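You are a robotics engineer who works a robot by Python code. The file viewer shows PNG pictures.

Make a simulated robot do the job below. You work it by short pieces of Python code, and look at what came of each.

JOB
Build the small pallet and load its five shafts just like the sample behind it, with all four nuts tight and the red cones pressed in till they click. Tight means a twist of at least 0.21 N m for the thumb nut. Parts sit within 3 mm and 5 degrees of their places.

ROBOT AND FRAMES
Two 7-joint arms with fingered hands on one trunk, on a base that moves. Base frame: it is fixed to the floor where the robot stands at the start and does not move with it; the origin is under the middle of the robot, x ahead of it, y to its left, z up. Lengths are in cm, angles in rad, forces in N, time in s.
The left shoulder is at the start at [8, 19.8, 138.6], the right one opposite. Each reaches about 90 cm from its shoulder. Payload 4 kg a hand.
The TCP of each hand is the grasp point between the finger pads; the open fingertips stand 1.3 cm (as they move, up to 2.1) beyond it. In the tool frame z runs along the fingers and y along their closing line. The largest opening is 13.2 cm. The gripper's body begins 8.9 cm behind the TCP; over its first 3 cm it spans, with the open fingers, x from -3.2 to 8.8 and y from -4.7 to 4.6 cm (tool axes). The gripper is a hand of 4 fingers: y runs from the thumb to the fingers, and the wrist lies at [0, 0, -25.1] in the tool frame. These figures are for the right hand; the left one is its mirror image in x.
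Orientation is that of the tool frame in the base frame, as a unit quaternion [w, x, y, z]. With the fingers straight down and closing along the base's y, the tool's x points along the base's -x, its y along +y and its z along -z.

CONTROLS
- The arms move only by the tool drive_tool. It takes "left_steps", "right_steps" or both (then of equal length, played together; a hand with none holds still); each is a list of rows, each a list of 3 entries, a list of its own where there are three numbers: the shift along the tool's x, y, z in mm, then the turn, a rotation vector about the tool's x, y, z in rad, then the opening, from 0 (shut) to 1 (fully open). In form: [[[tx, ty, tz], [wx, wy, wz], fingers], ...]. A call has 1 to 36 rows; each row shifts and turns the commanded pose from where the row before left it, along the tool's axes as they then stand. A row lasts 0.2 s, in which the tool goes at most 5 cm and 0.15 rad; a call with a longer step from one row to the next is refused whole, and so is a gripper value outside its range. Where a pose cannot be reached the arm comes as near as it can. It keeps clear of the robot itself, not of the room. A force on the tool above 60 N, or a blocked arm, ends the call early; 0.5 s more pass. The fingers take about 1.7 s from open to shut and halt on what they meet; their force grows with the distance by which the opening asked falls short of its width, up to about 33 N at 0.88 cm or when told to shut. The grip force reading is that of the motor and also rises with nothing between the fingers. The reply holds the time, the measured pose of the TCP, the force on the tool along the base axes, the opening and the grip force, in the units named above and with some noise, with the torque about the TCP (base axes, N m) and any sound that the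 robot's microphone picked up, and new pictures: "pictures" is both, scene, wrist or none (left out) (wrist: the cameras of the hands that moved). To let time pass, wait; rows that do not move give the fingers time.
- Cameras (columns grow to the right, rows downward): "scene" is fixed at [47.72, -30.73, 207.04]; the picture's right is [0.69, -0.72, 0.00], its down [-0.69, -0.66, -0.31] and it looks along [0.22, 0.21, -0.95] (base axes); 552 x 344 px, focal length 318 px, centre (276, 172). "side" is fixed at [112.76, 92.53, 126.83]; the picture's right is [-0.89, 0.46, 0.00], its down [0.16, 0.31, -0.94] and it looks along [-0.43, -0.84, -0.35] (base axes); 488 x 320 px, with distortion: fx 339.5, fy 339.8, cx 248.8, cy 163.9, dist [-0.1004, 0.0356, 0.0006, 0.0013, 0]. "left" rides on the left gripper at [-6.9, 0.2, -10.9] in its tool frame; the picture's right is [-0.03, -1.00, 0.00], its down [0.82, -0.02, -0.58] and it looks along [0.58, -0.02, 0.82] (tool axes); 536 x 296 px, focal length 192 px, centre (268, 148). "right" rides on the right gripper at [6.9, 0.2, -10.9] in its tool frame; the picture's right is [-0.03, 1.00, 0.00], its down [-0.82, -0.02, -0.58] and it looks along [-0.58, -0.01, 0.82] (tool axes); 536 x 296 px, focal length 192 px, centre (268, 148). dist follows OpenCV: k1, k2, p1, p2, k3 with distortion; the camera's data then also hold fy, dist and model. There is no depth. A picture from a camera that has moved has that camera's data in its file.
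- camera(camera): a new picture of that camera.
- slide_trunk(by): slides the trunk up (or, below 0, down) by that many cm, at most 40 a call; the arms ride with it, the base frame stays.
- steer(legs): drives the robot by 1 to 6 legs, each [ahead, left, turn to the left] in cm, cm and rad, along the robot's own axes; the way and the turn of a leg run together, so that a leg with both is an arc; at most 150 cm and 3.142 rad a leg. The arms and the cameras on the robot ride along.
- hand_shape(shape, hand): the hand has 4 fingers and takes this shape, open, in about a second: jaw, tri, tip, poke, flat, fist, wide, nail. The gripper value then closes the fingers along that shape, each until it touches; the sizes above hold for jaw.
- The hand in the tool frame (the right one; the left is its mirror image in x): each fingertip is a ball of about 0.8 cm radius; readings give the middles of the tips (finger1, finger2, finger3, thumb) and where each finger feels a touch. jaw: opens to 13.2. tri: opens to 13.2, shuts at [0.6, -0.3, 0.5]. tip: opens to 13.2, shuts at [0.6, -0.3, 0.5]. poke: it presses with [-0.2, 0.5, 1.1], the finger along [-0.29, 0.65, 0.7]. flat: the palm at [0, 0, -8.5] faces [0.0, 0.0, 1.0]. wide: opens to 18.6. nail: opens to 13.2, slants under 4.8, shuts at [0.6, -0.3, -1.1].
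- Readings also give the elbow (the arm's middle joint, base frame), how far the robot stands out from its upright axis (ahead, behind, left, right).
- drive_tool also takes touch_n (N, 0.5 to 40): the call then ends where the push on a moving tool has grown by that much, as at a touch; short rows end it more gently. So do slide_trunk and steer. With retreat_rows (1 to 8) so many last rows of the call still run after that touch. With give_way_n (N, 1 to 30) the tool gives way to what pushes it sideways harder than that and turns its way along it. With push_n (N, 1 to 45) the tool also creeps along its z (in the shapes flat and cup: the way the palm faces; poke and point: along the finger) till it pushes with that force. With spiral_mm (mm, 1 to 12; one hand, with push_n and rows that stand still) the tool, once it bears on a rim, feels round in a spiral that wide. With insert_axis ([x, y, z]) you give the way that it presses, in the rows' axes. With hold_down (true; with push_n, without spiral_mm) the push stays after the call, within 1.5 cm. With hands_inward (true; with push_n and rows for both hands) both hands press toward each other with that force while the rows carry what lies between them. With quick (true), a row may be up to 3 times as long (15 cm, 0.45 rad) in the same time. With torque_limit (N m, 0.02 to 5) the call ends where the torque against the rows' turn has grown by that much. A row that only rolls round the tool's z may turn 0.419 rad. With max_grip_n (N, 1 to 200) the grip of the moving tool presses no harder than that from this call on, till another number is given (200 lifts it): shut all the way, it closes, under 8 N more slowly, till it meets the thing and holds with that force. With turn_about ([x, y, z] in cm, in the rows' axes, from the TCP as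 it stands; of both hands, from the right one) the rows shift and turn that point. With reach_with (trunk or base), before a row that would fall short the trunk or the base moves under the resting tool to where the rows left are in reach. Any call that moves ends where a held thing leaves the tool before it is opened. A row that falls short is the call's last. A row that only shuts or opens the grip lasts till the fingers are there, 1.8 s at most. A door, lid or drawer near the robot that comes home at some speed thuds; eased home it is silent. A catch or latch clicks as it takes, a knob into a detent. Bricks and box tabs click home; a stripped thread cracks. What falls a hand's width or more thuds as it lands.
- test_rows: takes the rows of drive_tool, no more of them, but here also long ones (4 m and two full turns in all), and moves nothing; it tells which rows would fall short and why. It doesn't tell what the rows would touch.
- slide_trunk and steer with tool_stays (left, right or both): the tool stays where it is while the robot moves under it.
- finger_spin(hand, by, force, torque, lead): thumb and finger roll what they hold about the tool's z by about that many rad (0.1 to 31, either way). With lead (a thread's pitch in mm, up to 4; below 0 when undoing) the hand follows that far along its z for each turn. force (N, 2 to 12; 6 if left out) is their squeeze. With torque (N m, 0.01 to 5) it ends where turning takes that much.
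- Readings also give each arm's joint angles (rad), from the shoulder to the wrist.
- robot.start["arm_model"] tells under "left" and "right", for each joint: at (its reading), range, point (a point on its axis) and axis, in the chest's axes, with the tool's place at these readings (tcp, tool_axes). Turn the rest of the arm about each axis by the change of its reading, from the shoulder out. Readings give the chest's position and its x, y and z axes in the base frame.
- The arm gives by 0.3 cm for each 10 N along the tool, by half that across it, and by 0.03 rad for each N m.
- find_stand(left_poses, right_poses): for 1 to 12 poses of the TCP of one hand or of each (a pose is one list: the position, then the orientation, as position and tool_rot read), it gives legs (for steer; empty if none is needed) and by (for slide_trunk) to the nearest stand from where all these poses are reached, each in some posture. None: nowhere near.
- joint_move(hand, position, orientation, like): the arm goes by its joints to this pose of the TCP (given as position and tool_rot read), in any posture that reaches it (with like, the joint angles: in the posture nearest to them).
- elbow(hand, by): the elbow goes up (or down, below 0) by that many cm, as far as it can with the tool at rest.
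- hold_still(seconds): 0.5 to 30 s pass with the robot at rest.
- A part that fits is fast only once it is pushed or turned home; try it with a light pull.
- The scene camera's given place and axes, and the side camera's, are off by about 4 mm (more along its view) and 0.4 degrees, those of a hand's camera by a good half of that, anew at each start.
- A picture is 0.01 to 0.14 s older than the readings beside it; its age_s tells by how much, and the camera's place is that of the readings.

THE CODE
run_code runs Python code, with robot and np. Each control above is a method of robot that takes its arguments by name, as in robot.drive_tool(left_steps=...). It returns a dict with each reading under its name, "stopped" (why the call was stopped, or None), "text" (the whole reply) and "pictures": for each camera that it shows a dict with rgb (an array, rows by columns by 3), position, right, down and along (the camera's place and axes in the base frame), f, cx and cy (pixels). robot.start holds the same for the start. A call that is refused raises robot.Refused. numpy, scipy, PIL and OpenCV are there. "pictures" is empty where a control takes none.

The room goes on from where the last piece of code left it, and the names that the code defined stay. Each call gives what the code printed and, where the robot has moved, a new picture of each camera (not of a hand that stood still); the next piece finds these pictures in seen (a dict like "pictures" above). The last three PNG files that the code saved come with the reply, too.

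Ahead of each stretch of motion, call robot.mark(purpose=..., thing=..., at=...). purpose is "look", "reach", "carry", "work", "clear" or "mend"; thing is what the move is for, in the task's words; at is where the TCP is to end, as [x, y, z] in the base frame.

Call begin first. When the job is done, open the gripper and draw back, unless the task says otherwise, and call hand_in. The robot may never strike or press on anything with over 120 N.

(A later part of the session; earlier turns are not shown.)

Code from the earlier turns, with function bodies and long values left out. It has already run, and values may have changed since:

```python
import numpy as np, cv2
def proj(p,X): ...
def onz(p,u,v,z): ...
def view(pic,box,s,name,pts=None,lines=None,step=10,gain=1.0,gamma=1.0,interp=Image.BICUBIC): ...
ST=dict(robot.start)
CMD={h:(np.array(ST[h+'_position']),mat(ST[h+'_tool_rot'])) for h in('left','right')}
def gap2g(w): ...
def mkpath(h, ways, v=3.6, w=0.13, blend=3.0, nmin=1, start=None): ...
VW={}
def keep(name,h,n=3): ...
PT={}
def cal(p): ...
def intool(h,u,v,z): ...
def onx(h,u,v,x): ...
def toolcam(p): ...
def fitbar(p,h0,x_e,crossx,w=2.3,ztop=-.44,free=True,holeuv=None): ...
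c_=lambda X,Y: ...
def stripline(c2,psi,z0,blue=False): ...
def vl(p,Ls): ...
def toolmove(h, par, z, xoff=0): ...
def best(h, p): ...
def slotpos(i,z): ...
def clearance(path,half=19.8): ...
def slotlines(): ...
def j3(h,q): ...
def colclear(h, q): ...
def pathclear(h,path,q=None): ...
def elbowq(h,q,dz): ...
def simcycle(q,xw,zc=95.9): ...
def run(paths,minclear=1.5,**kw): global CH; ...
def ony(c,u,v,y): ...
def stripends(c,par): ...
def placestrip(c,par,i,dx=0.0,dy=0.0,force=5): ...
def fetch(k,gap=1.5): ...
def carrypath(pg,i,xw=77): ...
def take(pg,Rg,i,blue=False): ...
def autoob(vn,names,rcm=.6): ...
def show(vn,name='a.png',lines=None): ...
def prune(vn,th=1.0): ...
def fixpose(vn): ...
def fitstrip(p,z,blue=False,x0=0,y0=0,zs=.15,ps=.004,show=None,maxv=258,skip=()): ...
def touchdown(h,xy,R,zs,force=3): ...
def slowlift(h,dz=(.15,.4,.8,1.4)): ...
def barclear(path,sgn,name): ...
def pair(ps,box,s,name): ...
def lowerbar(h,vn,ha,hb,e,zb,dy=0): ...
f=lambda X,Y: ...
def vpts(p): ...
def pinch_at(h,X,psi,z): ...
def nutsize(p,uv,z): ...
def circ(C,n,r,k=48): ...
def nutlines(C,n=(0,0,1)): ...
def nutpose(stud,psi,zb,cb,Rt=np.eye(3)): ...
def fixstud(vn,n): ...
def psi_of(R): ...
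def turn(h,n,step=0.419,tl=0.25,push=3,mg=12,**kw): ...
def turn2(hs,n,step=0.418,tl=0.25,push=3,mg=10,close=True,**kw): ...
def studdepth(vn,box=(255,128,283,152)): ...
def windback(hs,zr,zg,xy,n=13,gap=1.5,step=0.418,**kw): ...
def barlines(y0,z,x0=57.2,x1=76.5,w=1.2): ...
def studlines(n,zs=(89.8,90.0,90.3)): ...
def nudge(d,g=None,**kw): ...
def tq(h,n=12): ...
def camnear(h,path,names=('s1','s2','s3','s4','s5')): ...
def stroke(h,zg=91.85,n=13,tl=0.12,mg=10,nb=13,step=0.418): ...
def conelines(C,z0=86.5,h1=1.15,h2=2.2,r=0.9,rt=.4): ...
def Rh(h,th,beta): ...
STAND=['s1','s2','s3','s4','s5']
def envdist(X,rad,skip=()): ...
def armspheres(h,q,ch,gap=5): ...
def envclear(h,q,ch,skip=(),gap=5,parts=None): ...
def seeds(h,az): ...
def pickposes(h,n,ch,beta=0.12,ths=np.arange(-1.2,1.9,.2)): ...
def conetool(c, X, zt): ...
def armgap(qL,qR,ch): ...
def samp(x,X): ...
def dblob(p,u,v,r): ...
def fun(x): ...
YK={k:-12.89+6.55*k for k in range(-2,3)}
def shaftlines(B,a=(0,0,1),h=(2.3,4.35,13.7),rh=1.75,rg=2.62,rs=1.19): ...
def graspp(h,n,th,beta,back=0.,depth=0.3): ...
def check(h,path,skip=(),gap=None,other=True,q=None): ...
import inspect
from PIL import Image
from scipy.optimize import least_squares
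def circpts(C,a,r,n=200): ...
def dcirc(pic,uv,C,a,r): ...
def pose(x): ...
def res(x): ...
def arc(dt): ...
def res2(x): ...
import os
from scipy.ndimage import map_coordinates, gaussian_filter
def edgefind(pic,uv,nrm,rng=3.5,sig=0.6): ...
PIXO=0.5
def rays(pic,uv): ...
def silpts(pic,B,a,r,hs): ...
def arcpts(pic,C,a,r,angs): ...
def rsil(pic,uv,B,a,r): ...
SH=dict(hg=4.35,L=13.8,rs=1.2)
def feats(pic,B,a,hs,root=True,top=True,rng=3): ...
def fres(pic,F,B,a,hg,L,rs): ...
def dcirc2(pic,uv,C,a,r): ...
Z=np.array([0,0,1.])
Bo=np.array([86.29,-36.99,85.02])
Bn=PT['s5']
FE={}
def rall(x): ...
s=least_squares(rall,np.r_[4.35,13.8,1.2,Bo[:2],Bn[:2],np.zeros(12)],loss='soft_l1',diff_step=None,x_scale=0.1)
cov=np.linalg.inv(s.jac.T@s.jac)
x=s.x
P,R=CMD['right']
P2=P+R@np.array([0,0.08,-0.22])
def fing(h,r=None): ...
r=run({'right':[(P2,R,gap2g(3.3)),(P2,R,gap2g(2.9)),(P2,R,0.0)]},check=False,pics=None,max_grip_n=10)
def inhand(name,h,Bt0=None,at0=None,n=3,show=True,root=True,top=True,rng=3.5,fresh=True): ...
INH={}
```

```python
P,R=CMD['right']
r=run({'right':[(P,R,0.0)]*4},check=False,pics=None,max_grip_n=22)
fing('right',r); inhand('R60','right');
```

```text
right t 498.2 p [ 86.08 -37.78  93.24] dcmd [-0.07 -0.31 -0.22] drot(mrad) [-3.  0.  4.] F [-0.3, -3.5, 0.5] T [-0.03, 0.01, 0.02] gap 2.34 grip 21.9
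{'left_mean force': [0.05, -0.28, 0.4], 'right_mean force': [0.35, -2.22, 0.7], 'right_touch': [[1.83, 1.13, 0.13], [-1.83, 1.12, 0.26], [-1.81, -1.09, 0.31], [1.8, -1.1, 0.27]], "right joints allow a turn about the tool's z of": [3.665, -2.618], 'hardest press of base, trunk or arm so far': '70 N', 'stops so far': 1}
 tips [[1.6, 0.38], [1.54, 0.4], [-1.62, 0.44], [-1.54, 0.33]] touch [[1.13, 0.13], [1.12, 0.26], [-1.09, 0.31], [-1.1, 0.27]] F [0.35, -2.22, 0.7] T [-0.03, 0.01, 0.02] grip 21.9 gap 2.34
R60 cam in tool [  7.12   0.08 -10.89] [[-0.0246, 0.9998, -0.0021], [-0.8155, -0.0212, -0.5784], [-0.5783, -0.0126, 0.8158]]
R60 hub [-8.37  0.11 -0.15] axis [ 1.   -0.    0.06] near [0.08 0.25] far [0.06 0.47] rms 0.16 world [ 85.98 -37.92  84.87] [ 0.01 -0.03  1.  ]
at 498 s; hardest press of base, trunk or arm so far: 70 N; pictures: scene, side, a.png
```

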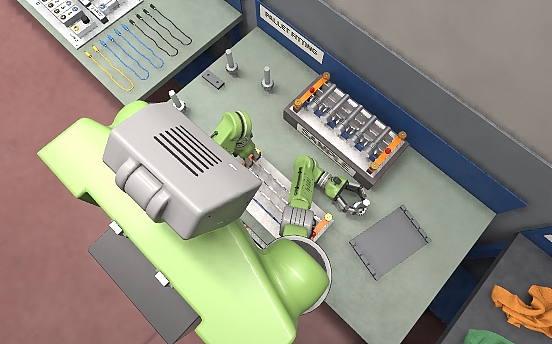

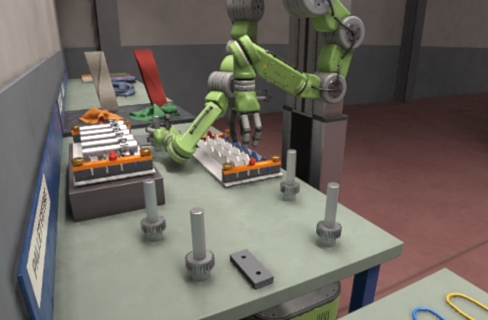

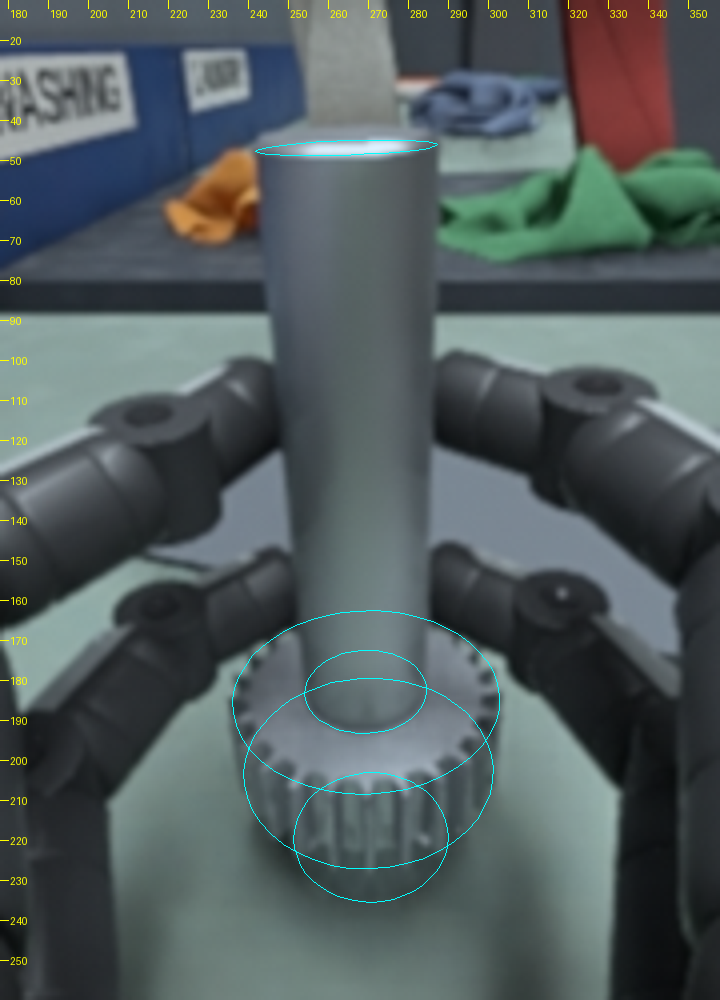

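```python
robot.mark(purpose='carry',thing='shaft',at=[68.7,-26.0,91.5])
P,R=CMD['right']
path=[(P+[0,0,d],R,0.0) for d in (.15,.35,.6,.75,.75,.75,.75,.75)]
r=run({'right':path},check=False,pics=None)
fing('right',r); inhand('R61','right');
```

```text
right t 499.9 p [ 86.1  -37.6   93.95] dcmd [-0.05 -0.13 -0.26] drot(mrad) [-2. -1.  1.] F [-0.1, 0.4, -8.4] T [0.01, 0.02, 0.02] gap 2.33 grip 21.9
{'left_mean force': [0.01, 0.05, -0.01], 'right_mean force': [-0.17, -0.03, -8.49], 'right_touch': [[1.79, 1.16, 0.17], [-1.82, 1.17, 0.29], [-1.81, -1.06, 0.21], [1.8, -1.04, 0.22]], "right joints allow a turn about the tool's z of": [3.665, -2.618], 'hardest press of base, trunk or arm so far': '70 N', 'stops so far': 1}
 tips [[1.6, 0.38], [1.54, 0.4], [-1.62, 0.44], [-1.54, 0.33]] touch [[1.16, 0.17], [1.17, 0.29], [-1.06, 0.21], [-1.04, 0.22]] F [-0.17, -0.03, -8.49] T [0.01, 0.02, 0.02] grip 21.9 gap 2.33
R61 cam in tool [  7.11   0.16 -10.96] [[-0.0252, 0.9996, 0.0001], [-0.8145, -0.0204, -0.5797], [-0.5794, -0.0147, 0.8149]]
R61 hub [-8.4   0.11 -0.2 ] axis [ 1.   -0.01  0.06] near [0.07 0.22] far [0.06 0.44] rms 0.19 world [ 86.   -37.68  85.55] [ 0.01 -0.03  1.  ]
at 500 s; hardest press of base, trunk or arm so far: 70 N; pictures: scene, right, side, a.png
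```

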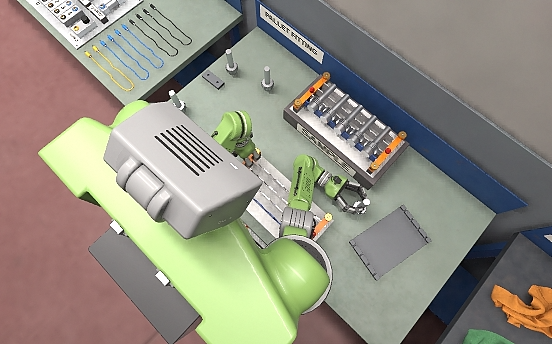

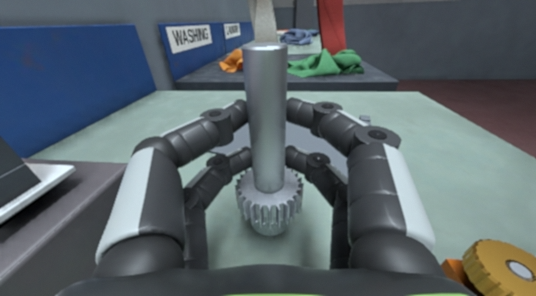

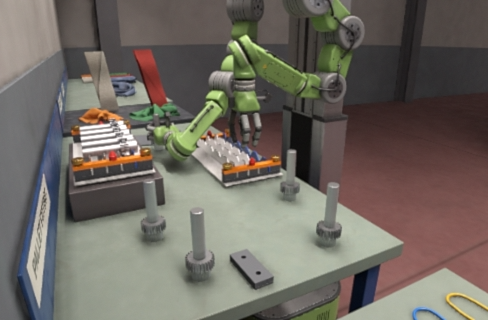

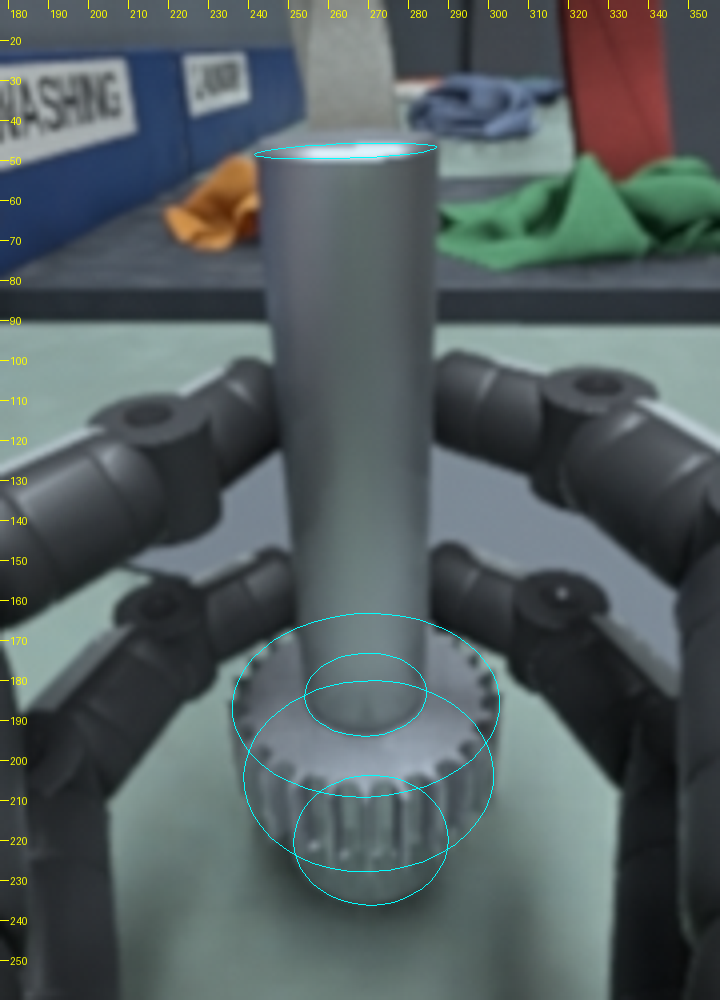

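```python
P,R=CMD['right']; CH=np.array(ST['chest position'])
w1=(np.array([86.3,-36.6,94.6]),Rh('right',-1.15,0.72),0.0)
w2=(np.array([86.3,-34.5,95.0]),Rh('right',-0.75,np.pi/2-0.03),0.0)
w3=(np.array([80,-29,97.6]),Rh('right',-0.25,np.pi/2-0.03),0.0)
w4=(np.array([68.5,-26.0,96.0]),Rh('right',0,np.pi/2-0.03),0.0)
def shaftclear(P,R,Bt,at,skip=()):
    o=[]
    for hh,rad in [(1,2.0),(3.3,2.8),(6,1.2),(8.5,1.2),(11,1.2),(12.8,1.3)]:
        o.append(envdist(P+R@(Bt+hh*at),rad,skip)+(hh,))
    m=min(o); return round(float(m[0]),1),m[1],m[2]
if 's5' in STAND: STAND.remove('s5')
path=mkpath('right',[w1,w2,w3,w4],v=3,w=0.11)
o=check('right',path,gap=2.4)
print([shaftclear(p,Rp,*INH['right']) for p,Rp,g in path])
```

```text
0 [ 86.2 -37.4  94.2] [-0.55  0.05  0.58  0.49  0.73  2.58 -0.56] e0.000 col 10.7 env 3.5 pallet fore arms 12.0
1 [ 86.2 -37.3  94.3] [-0.56 -0.06  0.67  0.61  0.83  2.49 -0.58] e0.000 col 9.9 env 3.6 barR finger arms 11.1
2 [ 86.2 -37.2  94.3] [-0.57 -0.17  0.75  0.73  0.95  2.4  -0.6 ] e0.000 col 9.5 env 3.6 barR finger arms 10.3
3 [ 86.2 -37.1  94.4] [-0.56 -0.27  0.81  0.85  1.07  2.33 -0.62] e0.000 col 9.3 env 3.7 barR finger arms 10.0
4 [ 86.2 -37.   94.4] [-0.55 -0.35  0.87  0.96  1.18  2.26 -0.65] e0.000 col 9.2 env 3.9 barR finger arms 10.4
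5 [ 86.3 -36.9  94.5] [-0.53 -0.42  0.91  1.06  1.3   2.19 -0.68] e0.000 col 9.0 env 4.2 barR finger arms 11.5
6 [ 86.3 -36.7  94.5] [-0.5  -0.48  0.95  1.16  1.43  2.13 -0.72] e0.000 col 8.6 env 4.5 barR finger arms 13.1
7 [ 86.3 -36.6  94.6] [-0.46 -0.54  0.98  1.24  1.55  2.08 -0.77] e0.000 col 8.2 env 4.8 sample finger arms 15.0
8 [ 86.3 -36.4  94.6] [-0.42 -0.57  1.01  1.3   1.66  2.06 -0.84] e0.000 col 7.7 env 4.7 sample finger arms 16.6
9 [ 86.3 -36.2  94.7] [-0.37 -0.6   1.04  1.33  1.77  2.05 -0.94] e0.000 col 7.0 env 4.7 sample finger arms 18.5
10 [ 86.3 -35.9  94.7] [-0.31 -0.61  1.08  1.35  1.87  2.06 -1.05] e0.000 col 6.3 env 4.5 sample finger arms 20.5
11 [ 86.3 -35.7  94.8] [-0.25 -0.61  1.11  1.35  1.96  2.09 -1.17] e0.000 col 5.5 env 4.4 sample finger arms 22.1
12 [ 86.3 -35.4  94.8] [-0.19 -0.61  1.14  1.33  2.04  2.13 -1.29] e0.000 col 4.7 env 4.3 sample finger arms 23.9
13 [ 86.3 -35.2  94.9] [-0.13 -0.59  1.18  1.3   2.12  2.18 -1.41] e0.000 col 3.7 env 4.2 sample finger arms 25.9
14 [ 86.3 -34.9  94.9] [-0.07 -0.57  1.21  1.24  2.18  2.24 -1.53] e0.000 col 3.0 env 4.0 sample finger arms 27.8
15 [ 86.3 -34.6  95. ] [-0.01 -0.53  1.24  1.17  2.22  2.31 -1.65] e0.000 col 2.6 env 3.9 sample finger arms 28.7
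16 [ 85.7 -33.9  95.3] [ 0.   -0.55  1.28  1.14  2.24  2.35 -1.75] e0.000 col 2.4 env 4.5 sample finger arms 28.7
17 [ 84.4 -32.8  95.8] [-0.03 -0.61  1.33  1.17  2.24  2.37 -1.84] e0.000 col 2.3 env 5.4 barR finger arms 28.5
18 [ 83.  -31.6  96.4] [-0.06 -0.69  1.37  1.21  2.23  2.38 -1.92] e0.000 col 2.8 env 4.8 barR finger arms 26.9
19 [ 81.6 -30.4  96.9] [-0.1  -0.76  1.42  1.25  2.22  2.39 -2.  ] e0.000 col 3.4 env 4.6 barR finger arms 24.9
20 [ 80.  -29.2  97.4] [-0.14 -0.84  1.45  1.3   2.22  2.39 -2.06] e0.000 col 4.0 env 4.5 barR finger arms 23.1
21 [ 77.6 -28.4  97.3] [-0.19 -0.95  1.45  1.39  2.24  2.38 -2.08] e0.000 col 4.6 env 4.3 barR finger arms 21.5
22 [ 74.7 -27.6  96.9] [-0.24 -1.05  1.42  1.51  2.26  2.35 -2.08] e0.000 col 5.3 env 3.9 barR finger arms 20.4
23 [ 71.8 -26.9  96.5] [-0.3  -1.14  1.38  1.62  2.28  2.31 -2.05] e0.000 col 6.1 env 3.6 barR finger arms 19.6
24 [ 69.4 -26.2  96.1] [-0.36 -1.15  1.26  1.76  2.27  2.33 -2.06] e0.000 col 6.9 env 3.2 coneR finger arms 19.1
25 [ 68.5 -26.   96. ] [-0.38 -1.15  1.22  1.8   2.27  2.33 -2.05] e0.000 col 7.3 env 3.2 coneR finger arms 18.9
every row is in reach
[(-0.2, 'table', 1), (-0.1, 'table', 1), (0.1, 'table', 1), (0.3, 'table', 1), (0.6, 'table', 1), (1.0, 'table', 1), (1.5, 'table', 1), (2.0, 'table', 1), (2.5, 'table', 1), (3.1, 'table', 1), (3.8, 'table', 1), (3.7, 'barR', 1), (3.3, 'barR', 1), (3.0, 'barR', 1), (3.0, 'barR', 1), (3.1, 'barR', 1), (2.8, 'barR', 1), (2.4, 'barR', 3.3), (2.1, 'barR', 3.3), (2.5, 'barR', 3.3), (3.1, 'barR', 3.3), (3.2, 'barR', 3.3), (2.9, 'pallet', 3.3), (2.5, 'pallet', 3.3), (2.2, 'pallet', 3.3), (2.0, 'pallet', 3.3)]
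at 500 s; hardest press of base, trunk or arm so far: 70 N; pictures: scene, side
```

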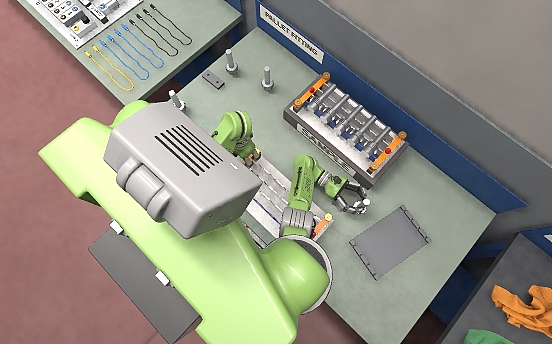

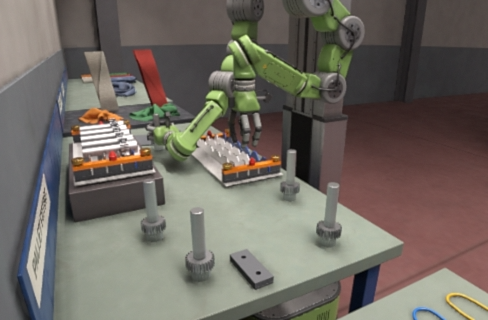

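```python
w0=(P+[0,0.1,0.5],Rh('right',-1.43,0.06),0.0)
w1=(np.array([86.5,-36.0,94.9]),Rh('right',-1.15,0.75),0.0)
path=mkpath('right',[w0,w1],v=3,w=0.11,blend=2)
r=run({'right':path},pics=None,max_grip_n=28)
fing('right',r); inhand('R62','right');
```

```text
right t 502.2 p [ 86.61 -36.05  94.8 ] dcmd [ 0.11 -0.05 -0.1 ] drot(mrad) [-4. -6. -1.] F [-0.6, -0.5, -7.6] T [-0.21, -0.09, 0.0] gap 2.31 grip 27.8
{'right_touch': [[1.82, 1.16, 0.24], [-1.82, 1.26, 0.29], [-1.81, -1.16, 0.25], [1.78, -1.01, 0.34]], "right joints allow a turn about the tool's z of": [4.014, -2.443], 'hardest press of base, trunk or arm so far': '70 N', 'stops so far': 1}
 tips [[1.6, 0.31], [1.54, 0.4], [-1.62, 0.44], [-1.54, 0.33]] touch [[1.16, 0.24], [1.26, 0.29], [-1.16, 0.25], [-1.01, 0.34]] F [-0.6, -0.5, -7.6] T [-0.21, -0.09, 0.0] grip 27.8 gap 2.31
R62 cam in tool [  6.8    0.19 -10.95] [[-0.0258, 0.9997, 0.0006], [-0.8172, -0.0207, -0.5759], [-0.5757, -0.0153, 0.8175]]
R62 hub [-8.03  0.1  -0.14] axis [ 1.   -0.    0.04] near [0.08 0.1 ] far [0.07 0.24] rms 0.19 world [ 84.28 -31.03  88.99] [ 0.29 -0.64  0.71]
at 502 s; hardest press of base, trunk or arm so far: 70 N; pictures: scene, right, side, a.png
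```

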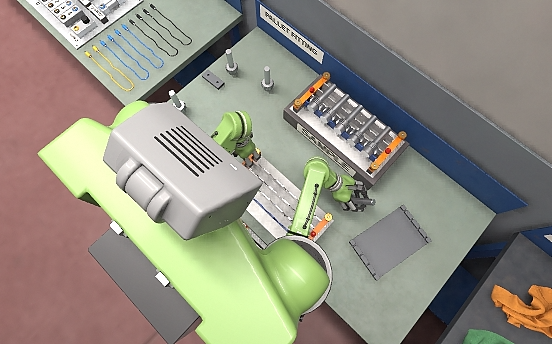

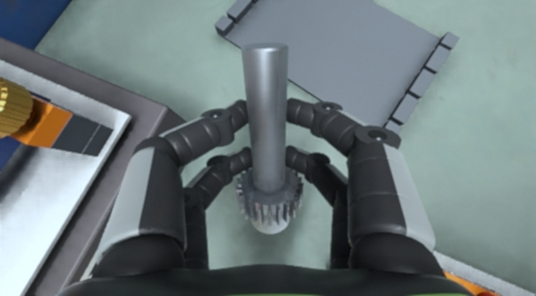

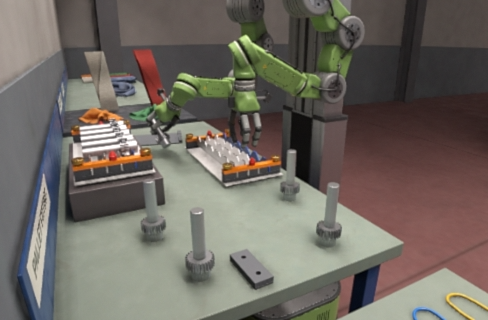

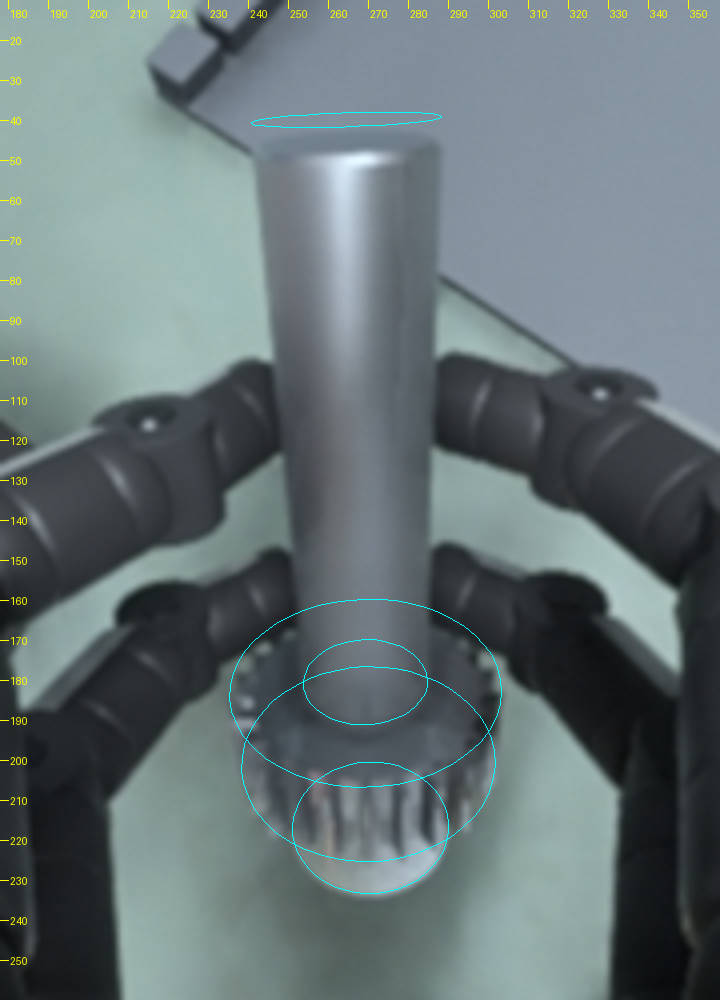

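```python
INH['right']=(np.array([-8.4,0.1,-0.05]),np.array([1,0,0.035]))
w2=(np.array([86.0,-33.6,95.4]),Rh('right',-0.8,np.pi/2-0.03),0.0)
path=mkpath('right',[w2],v=3,w=0.11,blend=2)
print([shaftclear(p,Rp,*INH['right']) for p,Rp,g in path], pathclear('right',path))
r=run({'right':path},pics=None,max_grip_n=30)
fing('right',r); inhand('R63','right');
```

```text
[(2.8, 'table', 1), (3.4, 'table', 1), (4.0, 'table', 1), (3.9, 'barR', 1), (3.5, 'barR', 1), (3.3, 'barR', 1), (3.3, 'barR', 1), (3.5, 'barR', 1), (3.6, 'barR', 1)] (np.float64(2.8), 8, np.float64(0.0001), array([-0.01, -0.51,  1.25,  1.15,  2.22,  2.39, -1.67]), np.float64(111.0))
right t 504.4 p [ 85.94 -33.82  95.26] dcmd [-0.06 -0.22 -0.14] drot(mrad) [-1. -7.  3.] F [-0.2, 0.0, -7.3] T [-0.22, -0.22, -0.03] gap 2.31 grip 30.3
{'right_touch': [[1.79, 1.23, 0.14], [-1.74, 1.17, 0.33], [-1.77, -1.1, 0.27], [1.79, -1.13, 0.25]], "right joints allow a turn about the tool's z of": [5.061, -1.396], 'hardest press of base, trunk or arm so far': '70 N', 'stops so far': 1}
 tips [[1.6, 0.31], [1.54, 0.4], [-1.62, 0.44], [-1.54, 0.33]] touch [[1.23, 0.14], [1.17, 0.33], [-1.1, 0.27], [-1.13, 0.25]] F [-0.2, 0.0, -7.3] T [-0.22, -0.22, -0.03] grip 30.3 gap 2.31
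R63 cam in tool [  6.9    0.13 -10.91] [[-0.0261, 0.9997, -0.001], [-0.816, -0.0217, -0.5777], [-0.5775, -0.0141, 0.8162]]
R63 hub [-8.29  0.12  0.71] axis [ 1.   -0.   -0.03] near [0.1  0.49] far [0.08 0.37] rms 0.16 world [ 80.08 -27.99  94.26] [ 0.7  -0.71  0.07]
at 504 s; hardest press of base, trunk or arm so far: 70 N; pictures: scene, right, side, a.png
```

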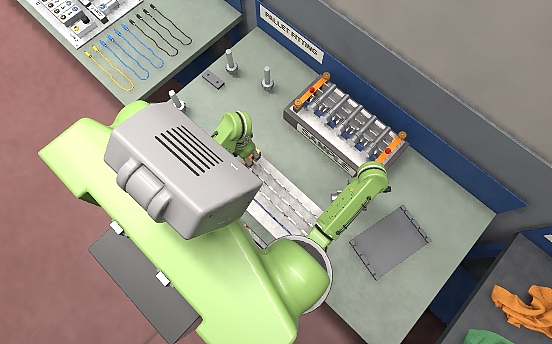

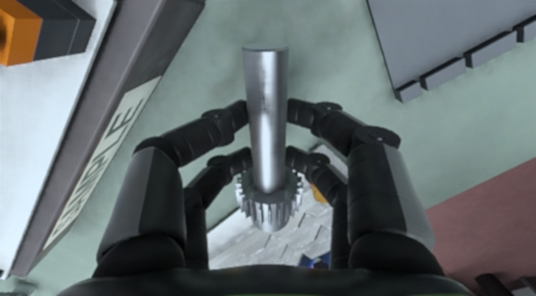

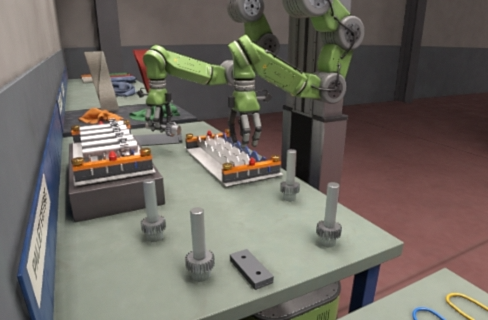

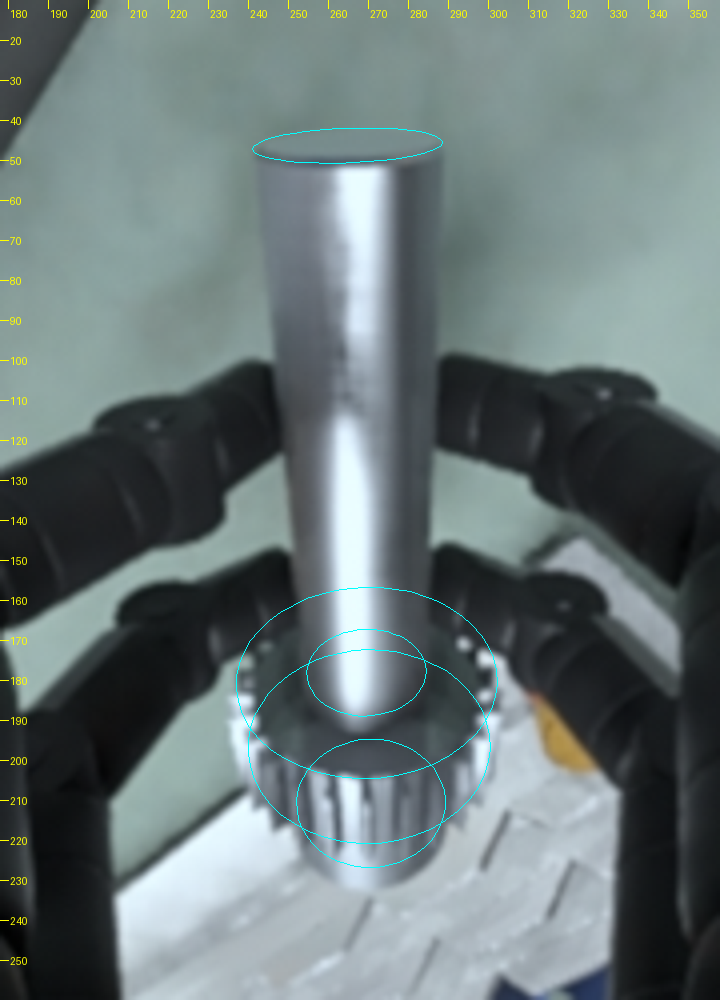

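```python
INH['right']=(np.array([-8.37,0.1,0.25]),np.array([1,0,0.005]))
w3=(np.array([80,-28.6,97.4]),Rh('right',-0.3,np.pi/2),0.0)
w4=(np.array([68.35,-25.9,95.6]),Rh('right',0,np.pi/2),0.0)
path=mkpath('right',[w3,w4],v=2.6,w=0.11,blend=3)
print([shaftclear(p,Rp,*INH['right']) for p,Rp,g in path], pathclear('right',path))
r=run({'right':path},pics=None)
fing('right',r)
p=keep('R64','right',4); pc=cal(p)
Bt,at=INH['right']
view(pc,(118,10,418,296),4,'a.png',lines=shaftlines(p['tcp']+p['R']@Bt,p['R']@at,h=(2.3,SH['hg'],SH['L']),rs=SH['rs']),gamma=0.8)
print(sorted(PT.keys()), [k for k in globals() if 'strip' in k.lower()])
```

```text
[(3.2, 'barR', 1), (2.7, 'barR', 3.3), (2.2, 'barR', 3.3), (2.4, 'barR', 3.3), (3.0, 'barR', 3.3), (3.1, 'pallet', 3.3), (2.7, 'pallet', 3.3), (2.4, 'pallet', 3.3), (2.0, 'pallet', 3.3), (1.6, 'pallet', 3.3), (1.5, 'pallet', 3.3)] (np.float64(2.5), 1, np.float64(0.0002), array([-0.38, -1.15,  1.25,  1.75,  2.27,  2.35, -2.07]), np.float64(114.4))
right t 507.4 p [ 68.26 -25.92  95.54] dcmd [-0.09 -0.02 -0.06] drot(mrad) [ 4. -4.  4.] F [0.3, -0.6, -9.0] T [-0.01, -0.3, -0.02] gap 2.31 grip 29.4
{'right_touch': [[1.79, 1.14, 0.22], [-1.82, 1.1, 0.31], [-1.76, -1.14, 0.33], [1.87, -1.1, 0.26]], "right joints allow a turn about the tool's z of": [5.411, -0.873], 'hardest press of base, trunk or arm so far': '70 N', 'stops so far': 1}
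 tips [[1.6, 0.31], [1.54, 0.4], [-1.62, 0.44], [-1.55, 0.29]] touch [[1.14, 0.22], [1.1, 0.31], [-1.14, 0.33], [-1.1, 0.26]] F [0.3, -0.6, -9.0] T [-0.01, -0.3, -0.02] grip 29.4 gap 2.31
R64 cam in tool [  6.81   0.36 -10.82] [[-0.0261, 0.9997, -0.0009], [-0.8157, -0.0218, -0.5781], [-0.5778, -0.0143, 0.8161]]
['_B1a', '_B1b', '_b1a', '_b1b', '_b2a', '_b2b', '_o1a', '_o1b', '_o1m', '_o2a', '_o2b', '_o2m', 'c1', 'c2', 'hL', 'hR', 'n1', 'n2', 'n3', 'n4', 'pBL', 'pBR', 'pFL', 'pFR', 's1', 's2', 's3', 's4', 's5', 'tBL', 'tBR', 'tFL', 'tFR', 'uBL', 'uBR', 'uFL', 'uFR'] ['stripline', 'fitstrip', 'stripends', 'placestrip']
at 507 s; hardest press of base, trunk or arm so far: 70 N; pictures: scene, right, side, a.png
```

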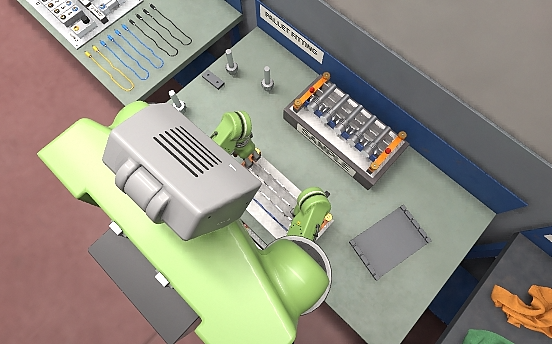

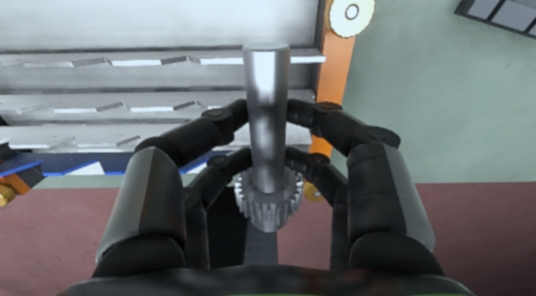

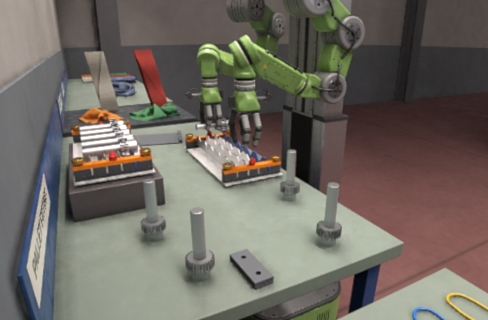

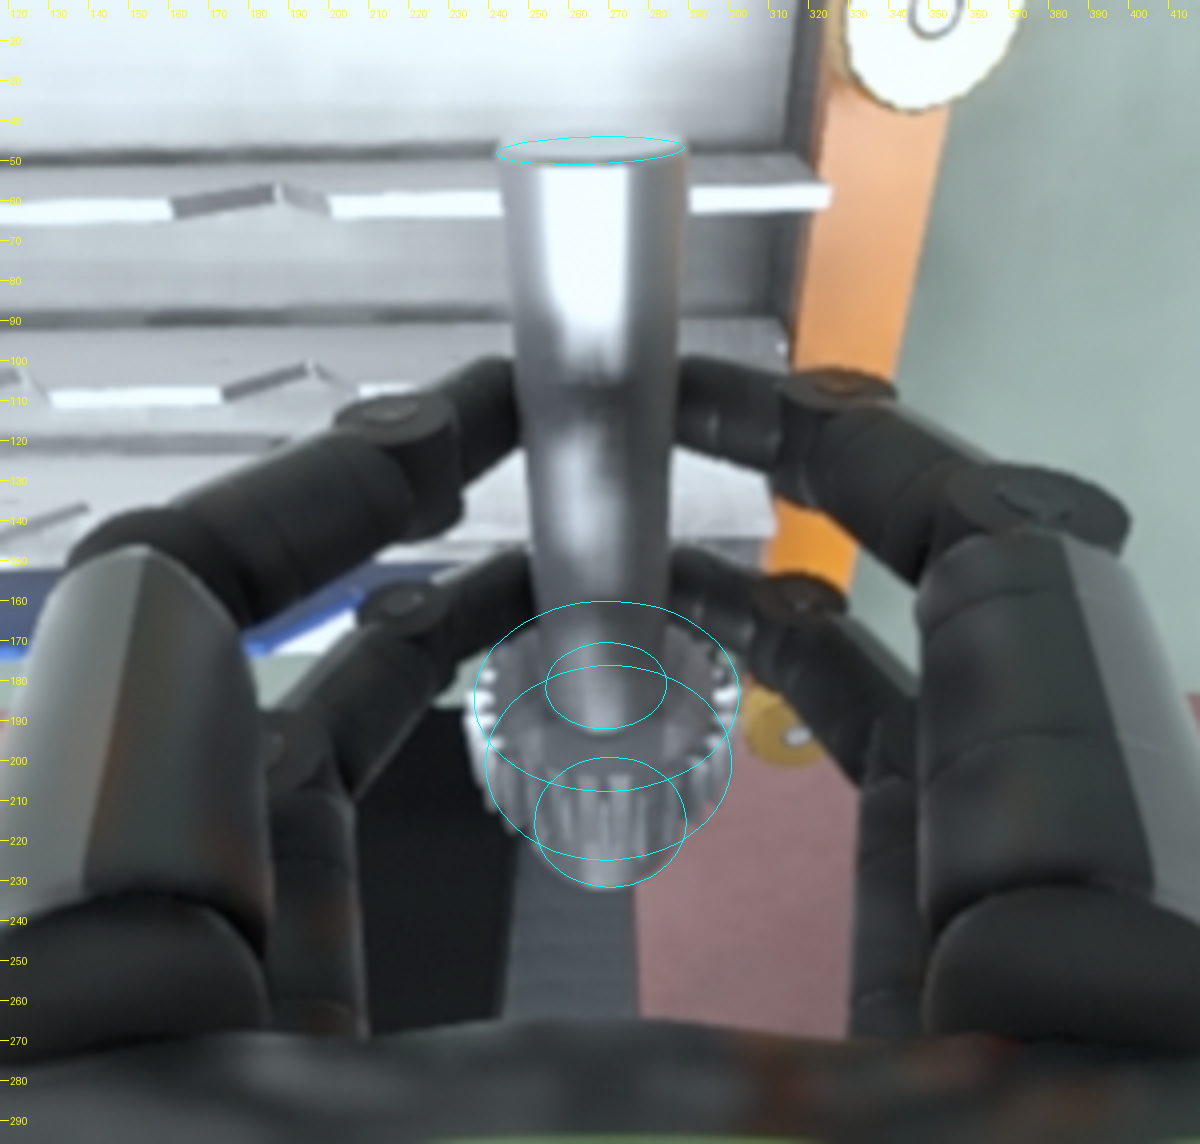

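```python
XS=(61.45,65.05,68.68,72.33)
def pallines(ks=(-2,-1,0,1,2)):
    L=[]
    for x in XS:
        L.append([(x,y,91.0) for y in np.linspace(-30,4.2,8)])
        for k in ks:
            L.append([(x-.5,YK[k]-1.5,91.0),(x+.5,YK[k]-1.5,91.0)]); L.append([(x-.5,YK[k]+1.5,91.0),(x+.5,YK[k]+1.5,91.0)])
    for n in ('tBL','tFL','tBR','tFR'): L.append(circ(np.r_[PT[n][:2],91.6],np.array([0,0,1.]),0.4))
    return L
view(pc,(0,0,400,200),3.5,'a.png',lines=pallines())
print(onz(pc,160.5,62.3,91.0),onz(pc,200,61.7,91.0),onz(pc,325,59,91.0),onz(pc,173,108.7,91.0),onz(pc,207.5,108,91.0),onz(pc,352,12.5,91.6),PT['tBR'])
print([k for k in VW if k[0] not in 'LR'])
```

```text
[ 72.35 -18.09  91.  ] [ 72.33 -21.04  91.  ] [ 72.31 -30.27  91.  ] [ 68.67 -17.9   91.  ] [ 68.67 -20.85  91.  ] [ 75.08 -31.4   91.6 ] [ 75.12 -31.45  91.54]
['S0', 'D0', 'S2', 'D5']
at 507 s; hardest press of base, trunk or arm so far: 70 N; pictures: a.png
```

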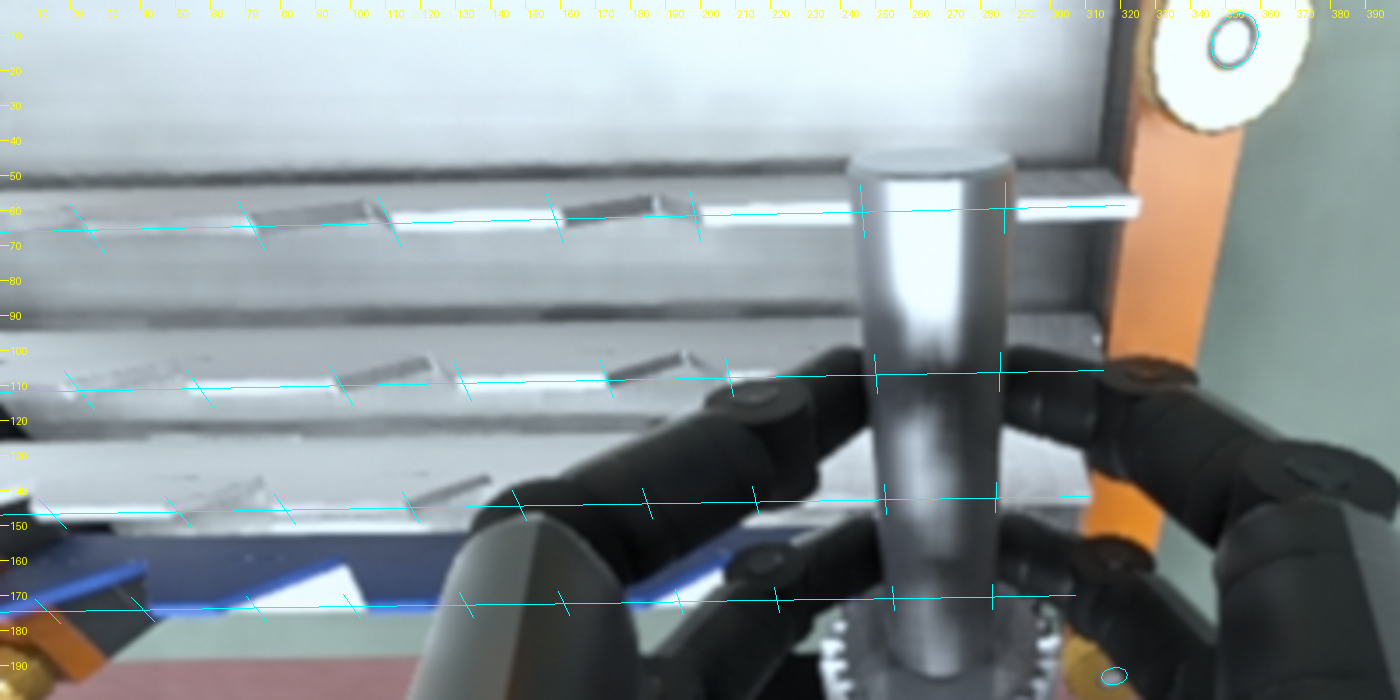

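```python
P,R=CMD['right']; xy=P[:2]+np.array([0.08,0.02])
r=touchdown('right',xy,R,[95.3,94.8,94.3,93.8,93.3,92.8,92.4,92.15,91.95,91.8,91.68,91.56,91.44,91.32,91.2],force=5)
fing('right',r)
p=keep('R65','right',4); pc=cal(p)
view(pc,(118,10,418,296),4,'a.png',lines=shaftlines([59.96,YK[-2],91.24],(1,0,0),h=(2.3,SH['hg'],SH['L']),rs=SH['rs'])+pallines((-1,)),gamma=0.8)
```

```text
right t 510.9 p [ 68.38 -25.97  91.51] dcmd [-0.05 -0.09  0.31] drot(mrad) [2. 2. 0.] F [0.0, 1.0, -6.4] T [-0.01, -0.2, -0.07] gap 2.2 grip 29.7
STOPPED stopped in row 15 (right hand): the force on the tool changed by as much as was asked; the commanded pose now lies on the row's line, as far along as the tool got
{'right_touch': [[1.77, 1.1, 0.25], [-1.8, 1.12, 0.21], [-1.77, -1.21, 0.21], [1.78, -1.08, 0.22]], "right joints allow a turn about the tool's z of": [5.411, -1.047], 'hardest press of base, trunk or arm so far': '70 N', 'stops so far': 1, 'stopped in row 15 (right hand)': "the force on the tool changed by as much as was asked; the commanded pose now lies on the row's line, as far along as the tool got"}
 tips [[1.39, 0.28], [1.37, 0.24], [-1.39, 0.32], [-1.41, 0.35]] touch [[1.1, 0.25], [1.12, 0.21], [-1.21, 0.21], [-1.08, 0.22]] F [0.0, 1.0, -6.4] T [-0.01, -0.2, -0.07] grip 29.7 gap 2.2
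R65 cam in tool [  6.9    0.18 -10.87] [[-0.0224, 0.9997, 0.0003], [-0.8158, -0.0181, -0.5781], [-0.578, -0.0132, 0.816]]
at 511 s; hardest press of base, trunk or arm so far: 70 N; pictures: scene, right, side, a.png
```

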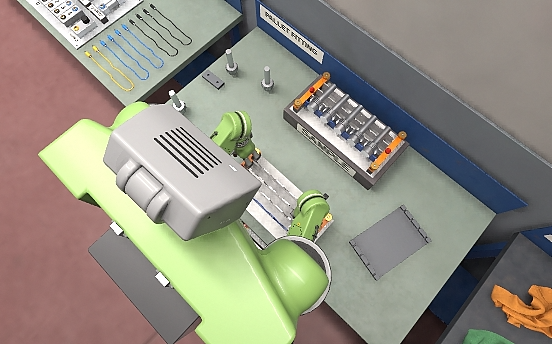

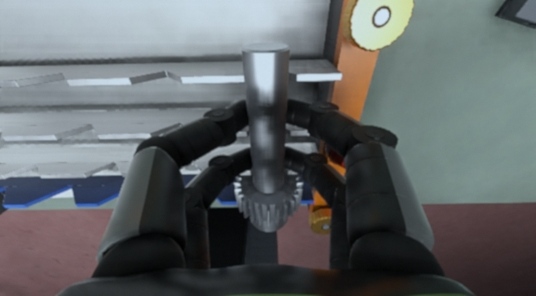

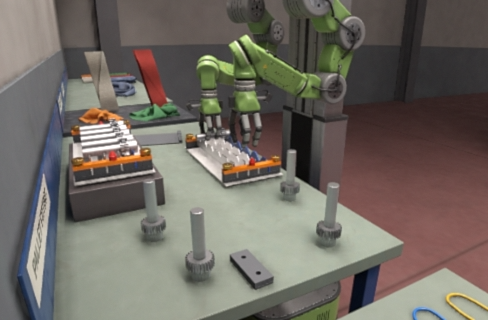

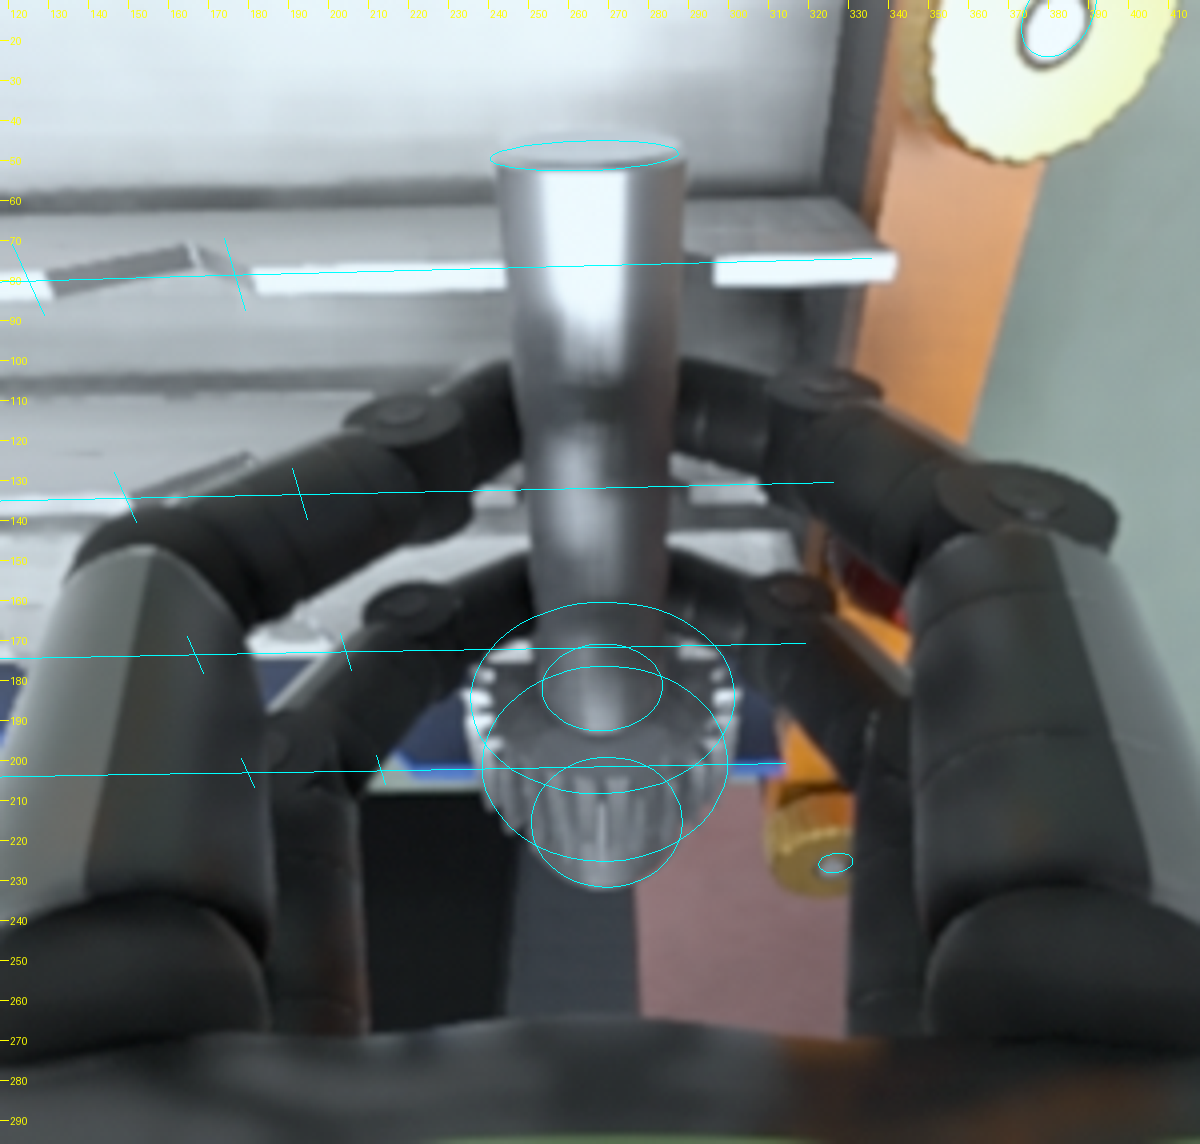

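```python
for n in ('R64','R65'):
    p=cal(VW[n])
    view(p,(100,30,400,150),4.5,n+'.png',lines=pallines((-2,-1,0)),gamma=1.4)
W=Image.new('RGB',(1350,1080)); W.paste(Image.open('R64.png'),(0,0)); W.paste(Image.open('R65.png'),(0,540)); W.save('a.png')
os.remove('R64.png'); os.remove('R65.png')
for uv in [(131,81),(182,79.7),(296.5,77.7),(342,76.7)]: print(onz(pc,*uv,91.0))
print(onz(pc,380.5,16,91.6))
```

```text
[ 72.28 -18.26  91.  ]
[ 72.28 -21.22  91.  ]
[ 72.22 -27.78  91.  ]
[ 72.21 -30.36  91.  ]
[ 75.04 -31.38  91.6 ]
at 511 s; hardest press of base, trunk or arm so far: 70 N; pictures: a.png
```

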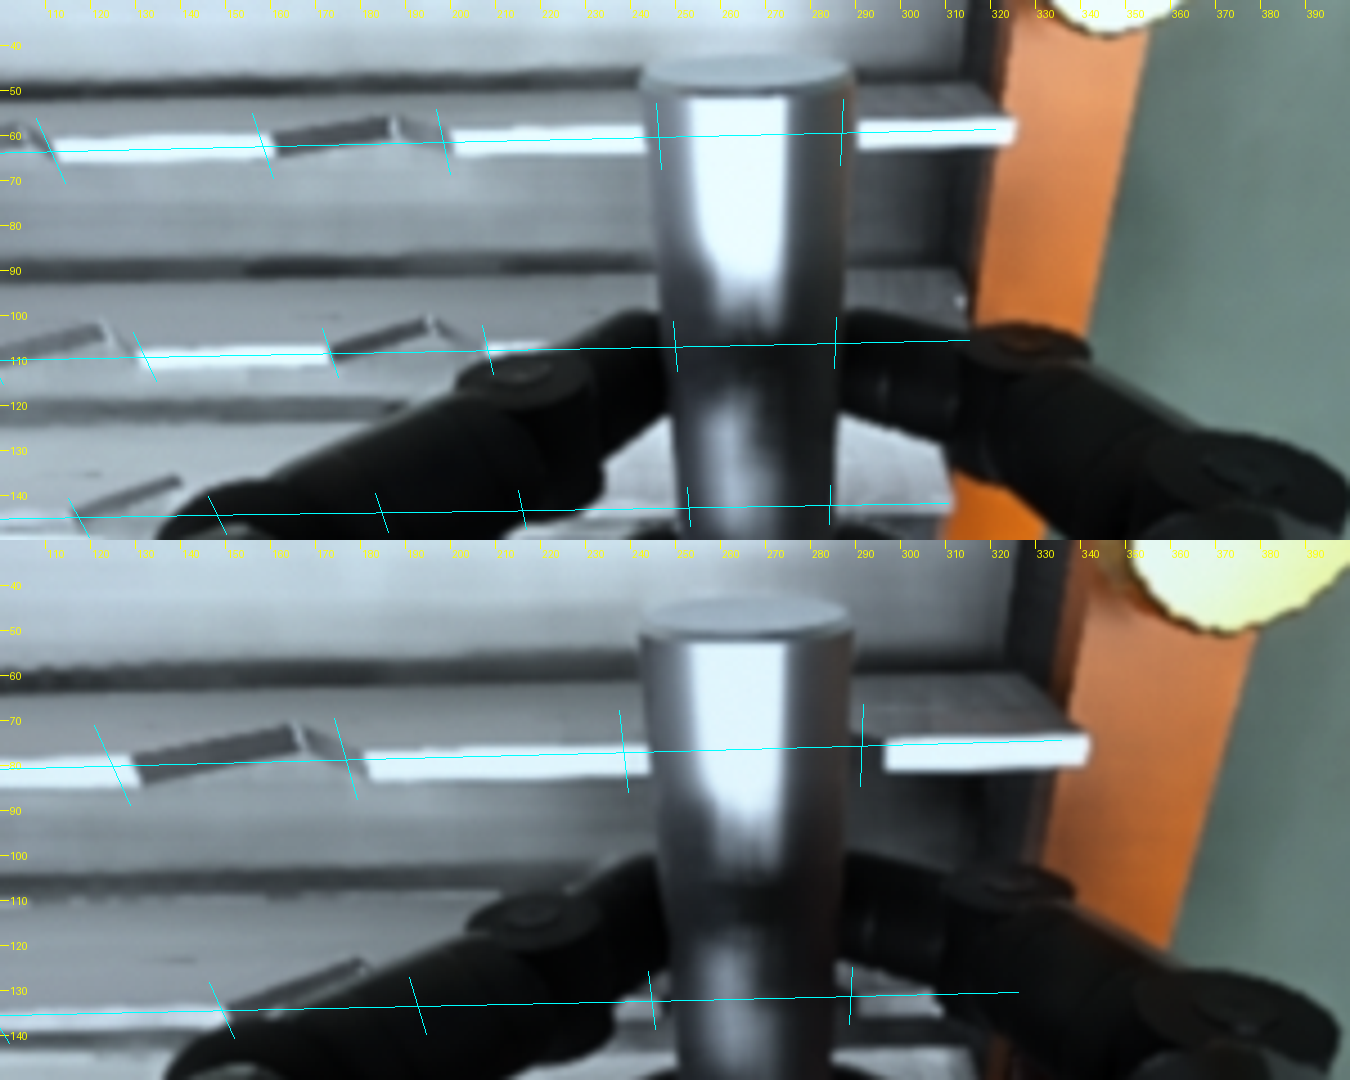

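```python
p=keep('L80','left',4); pl=cal(p)
view(pl,(200,20,536,220),4,'a.png',lines=pallines((2,1,0)),gamma=1.2)
```

```text
L80 cam in tool [ -6.77   0.15 -10.75] [[-0.0255, -0.9997, 0.0], [0.8164, -0.0208, -0.5771], [0.577, -0.0147, 0.8167]]
at 511 s; hardest press of base, trunk or arm so far: 70 N; pictures: a.png
```

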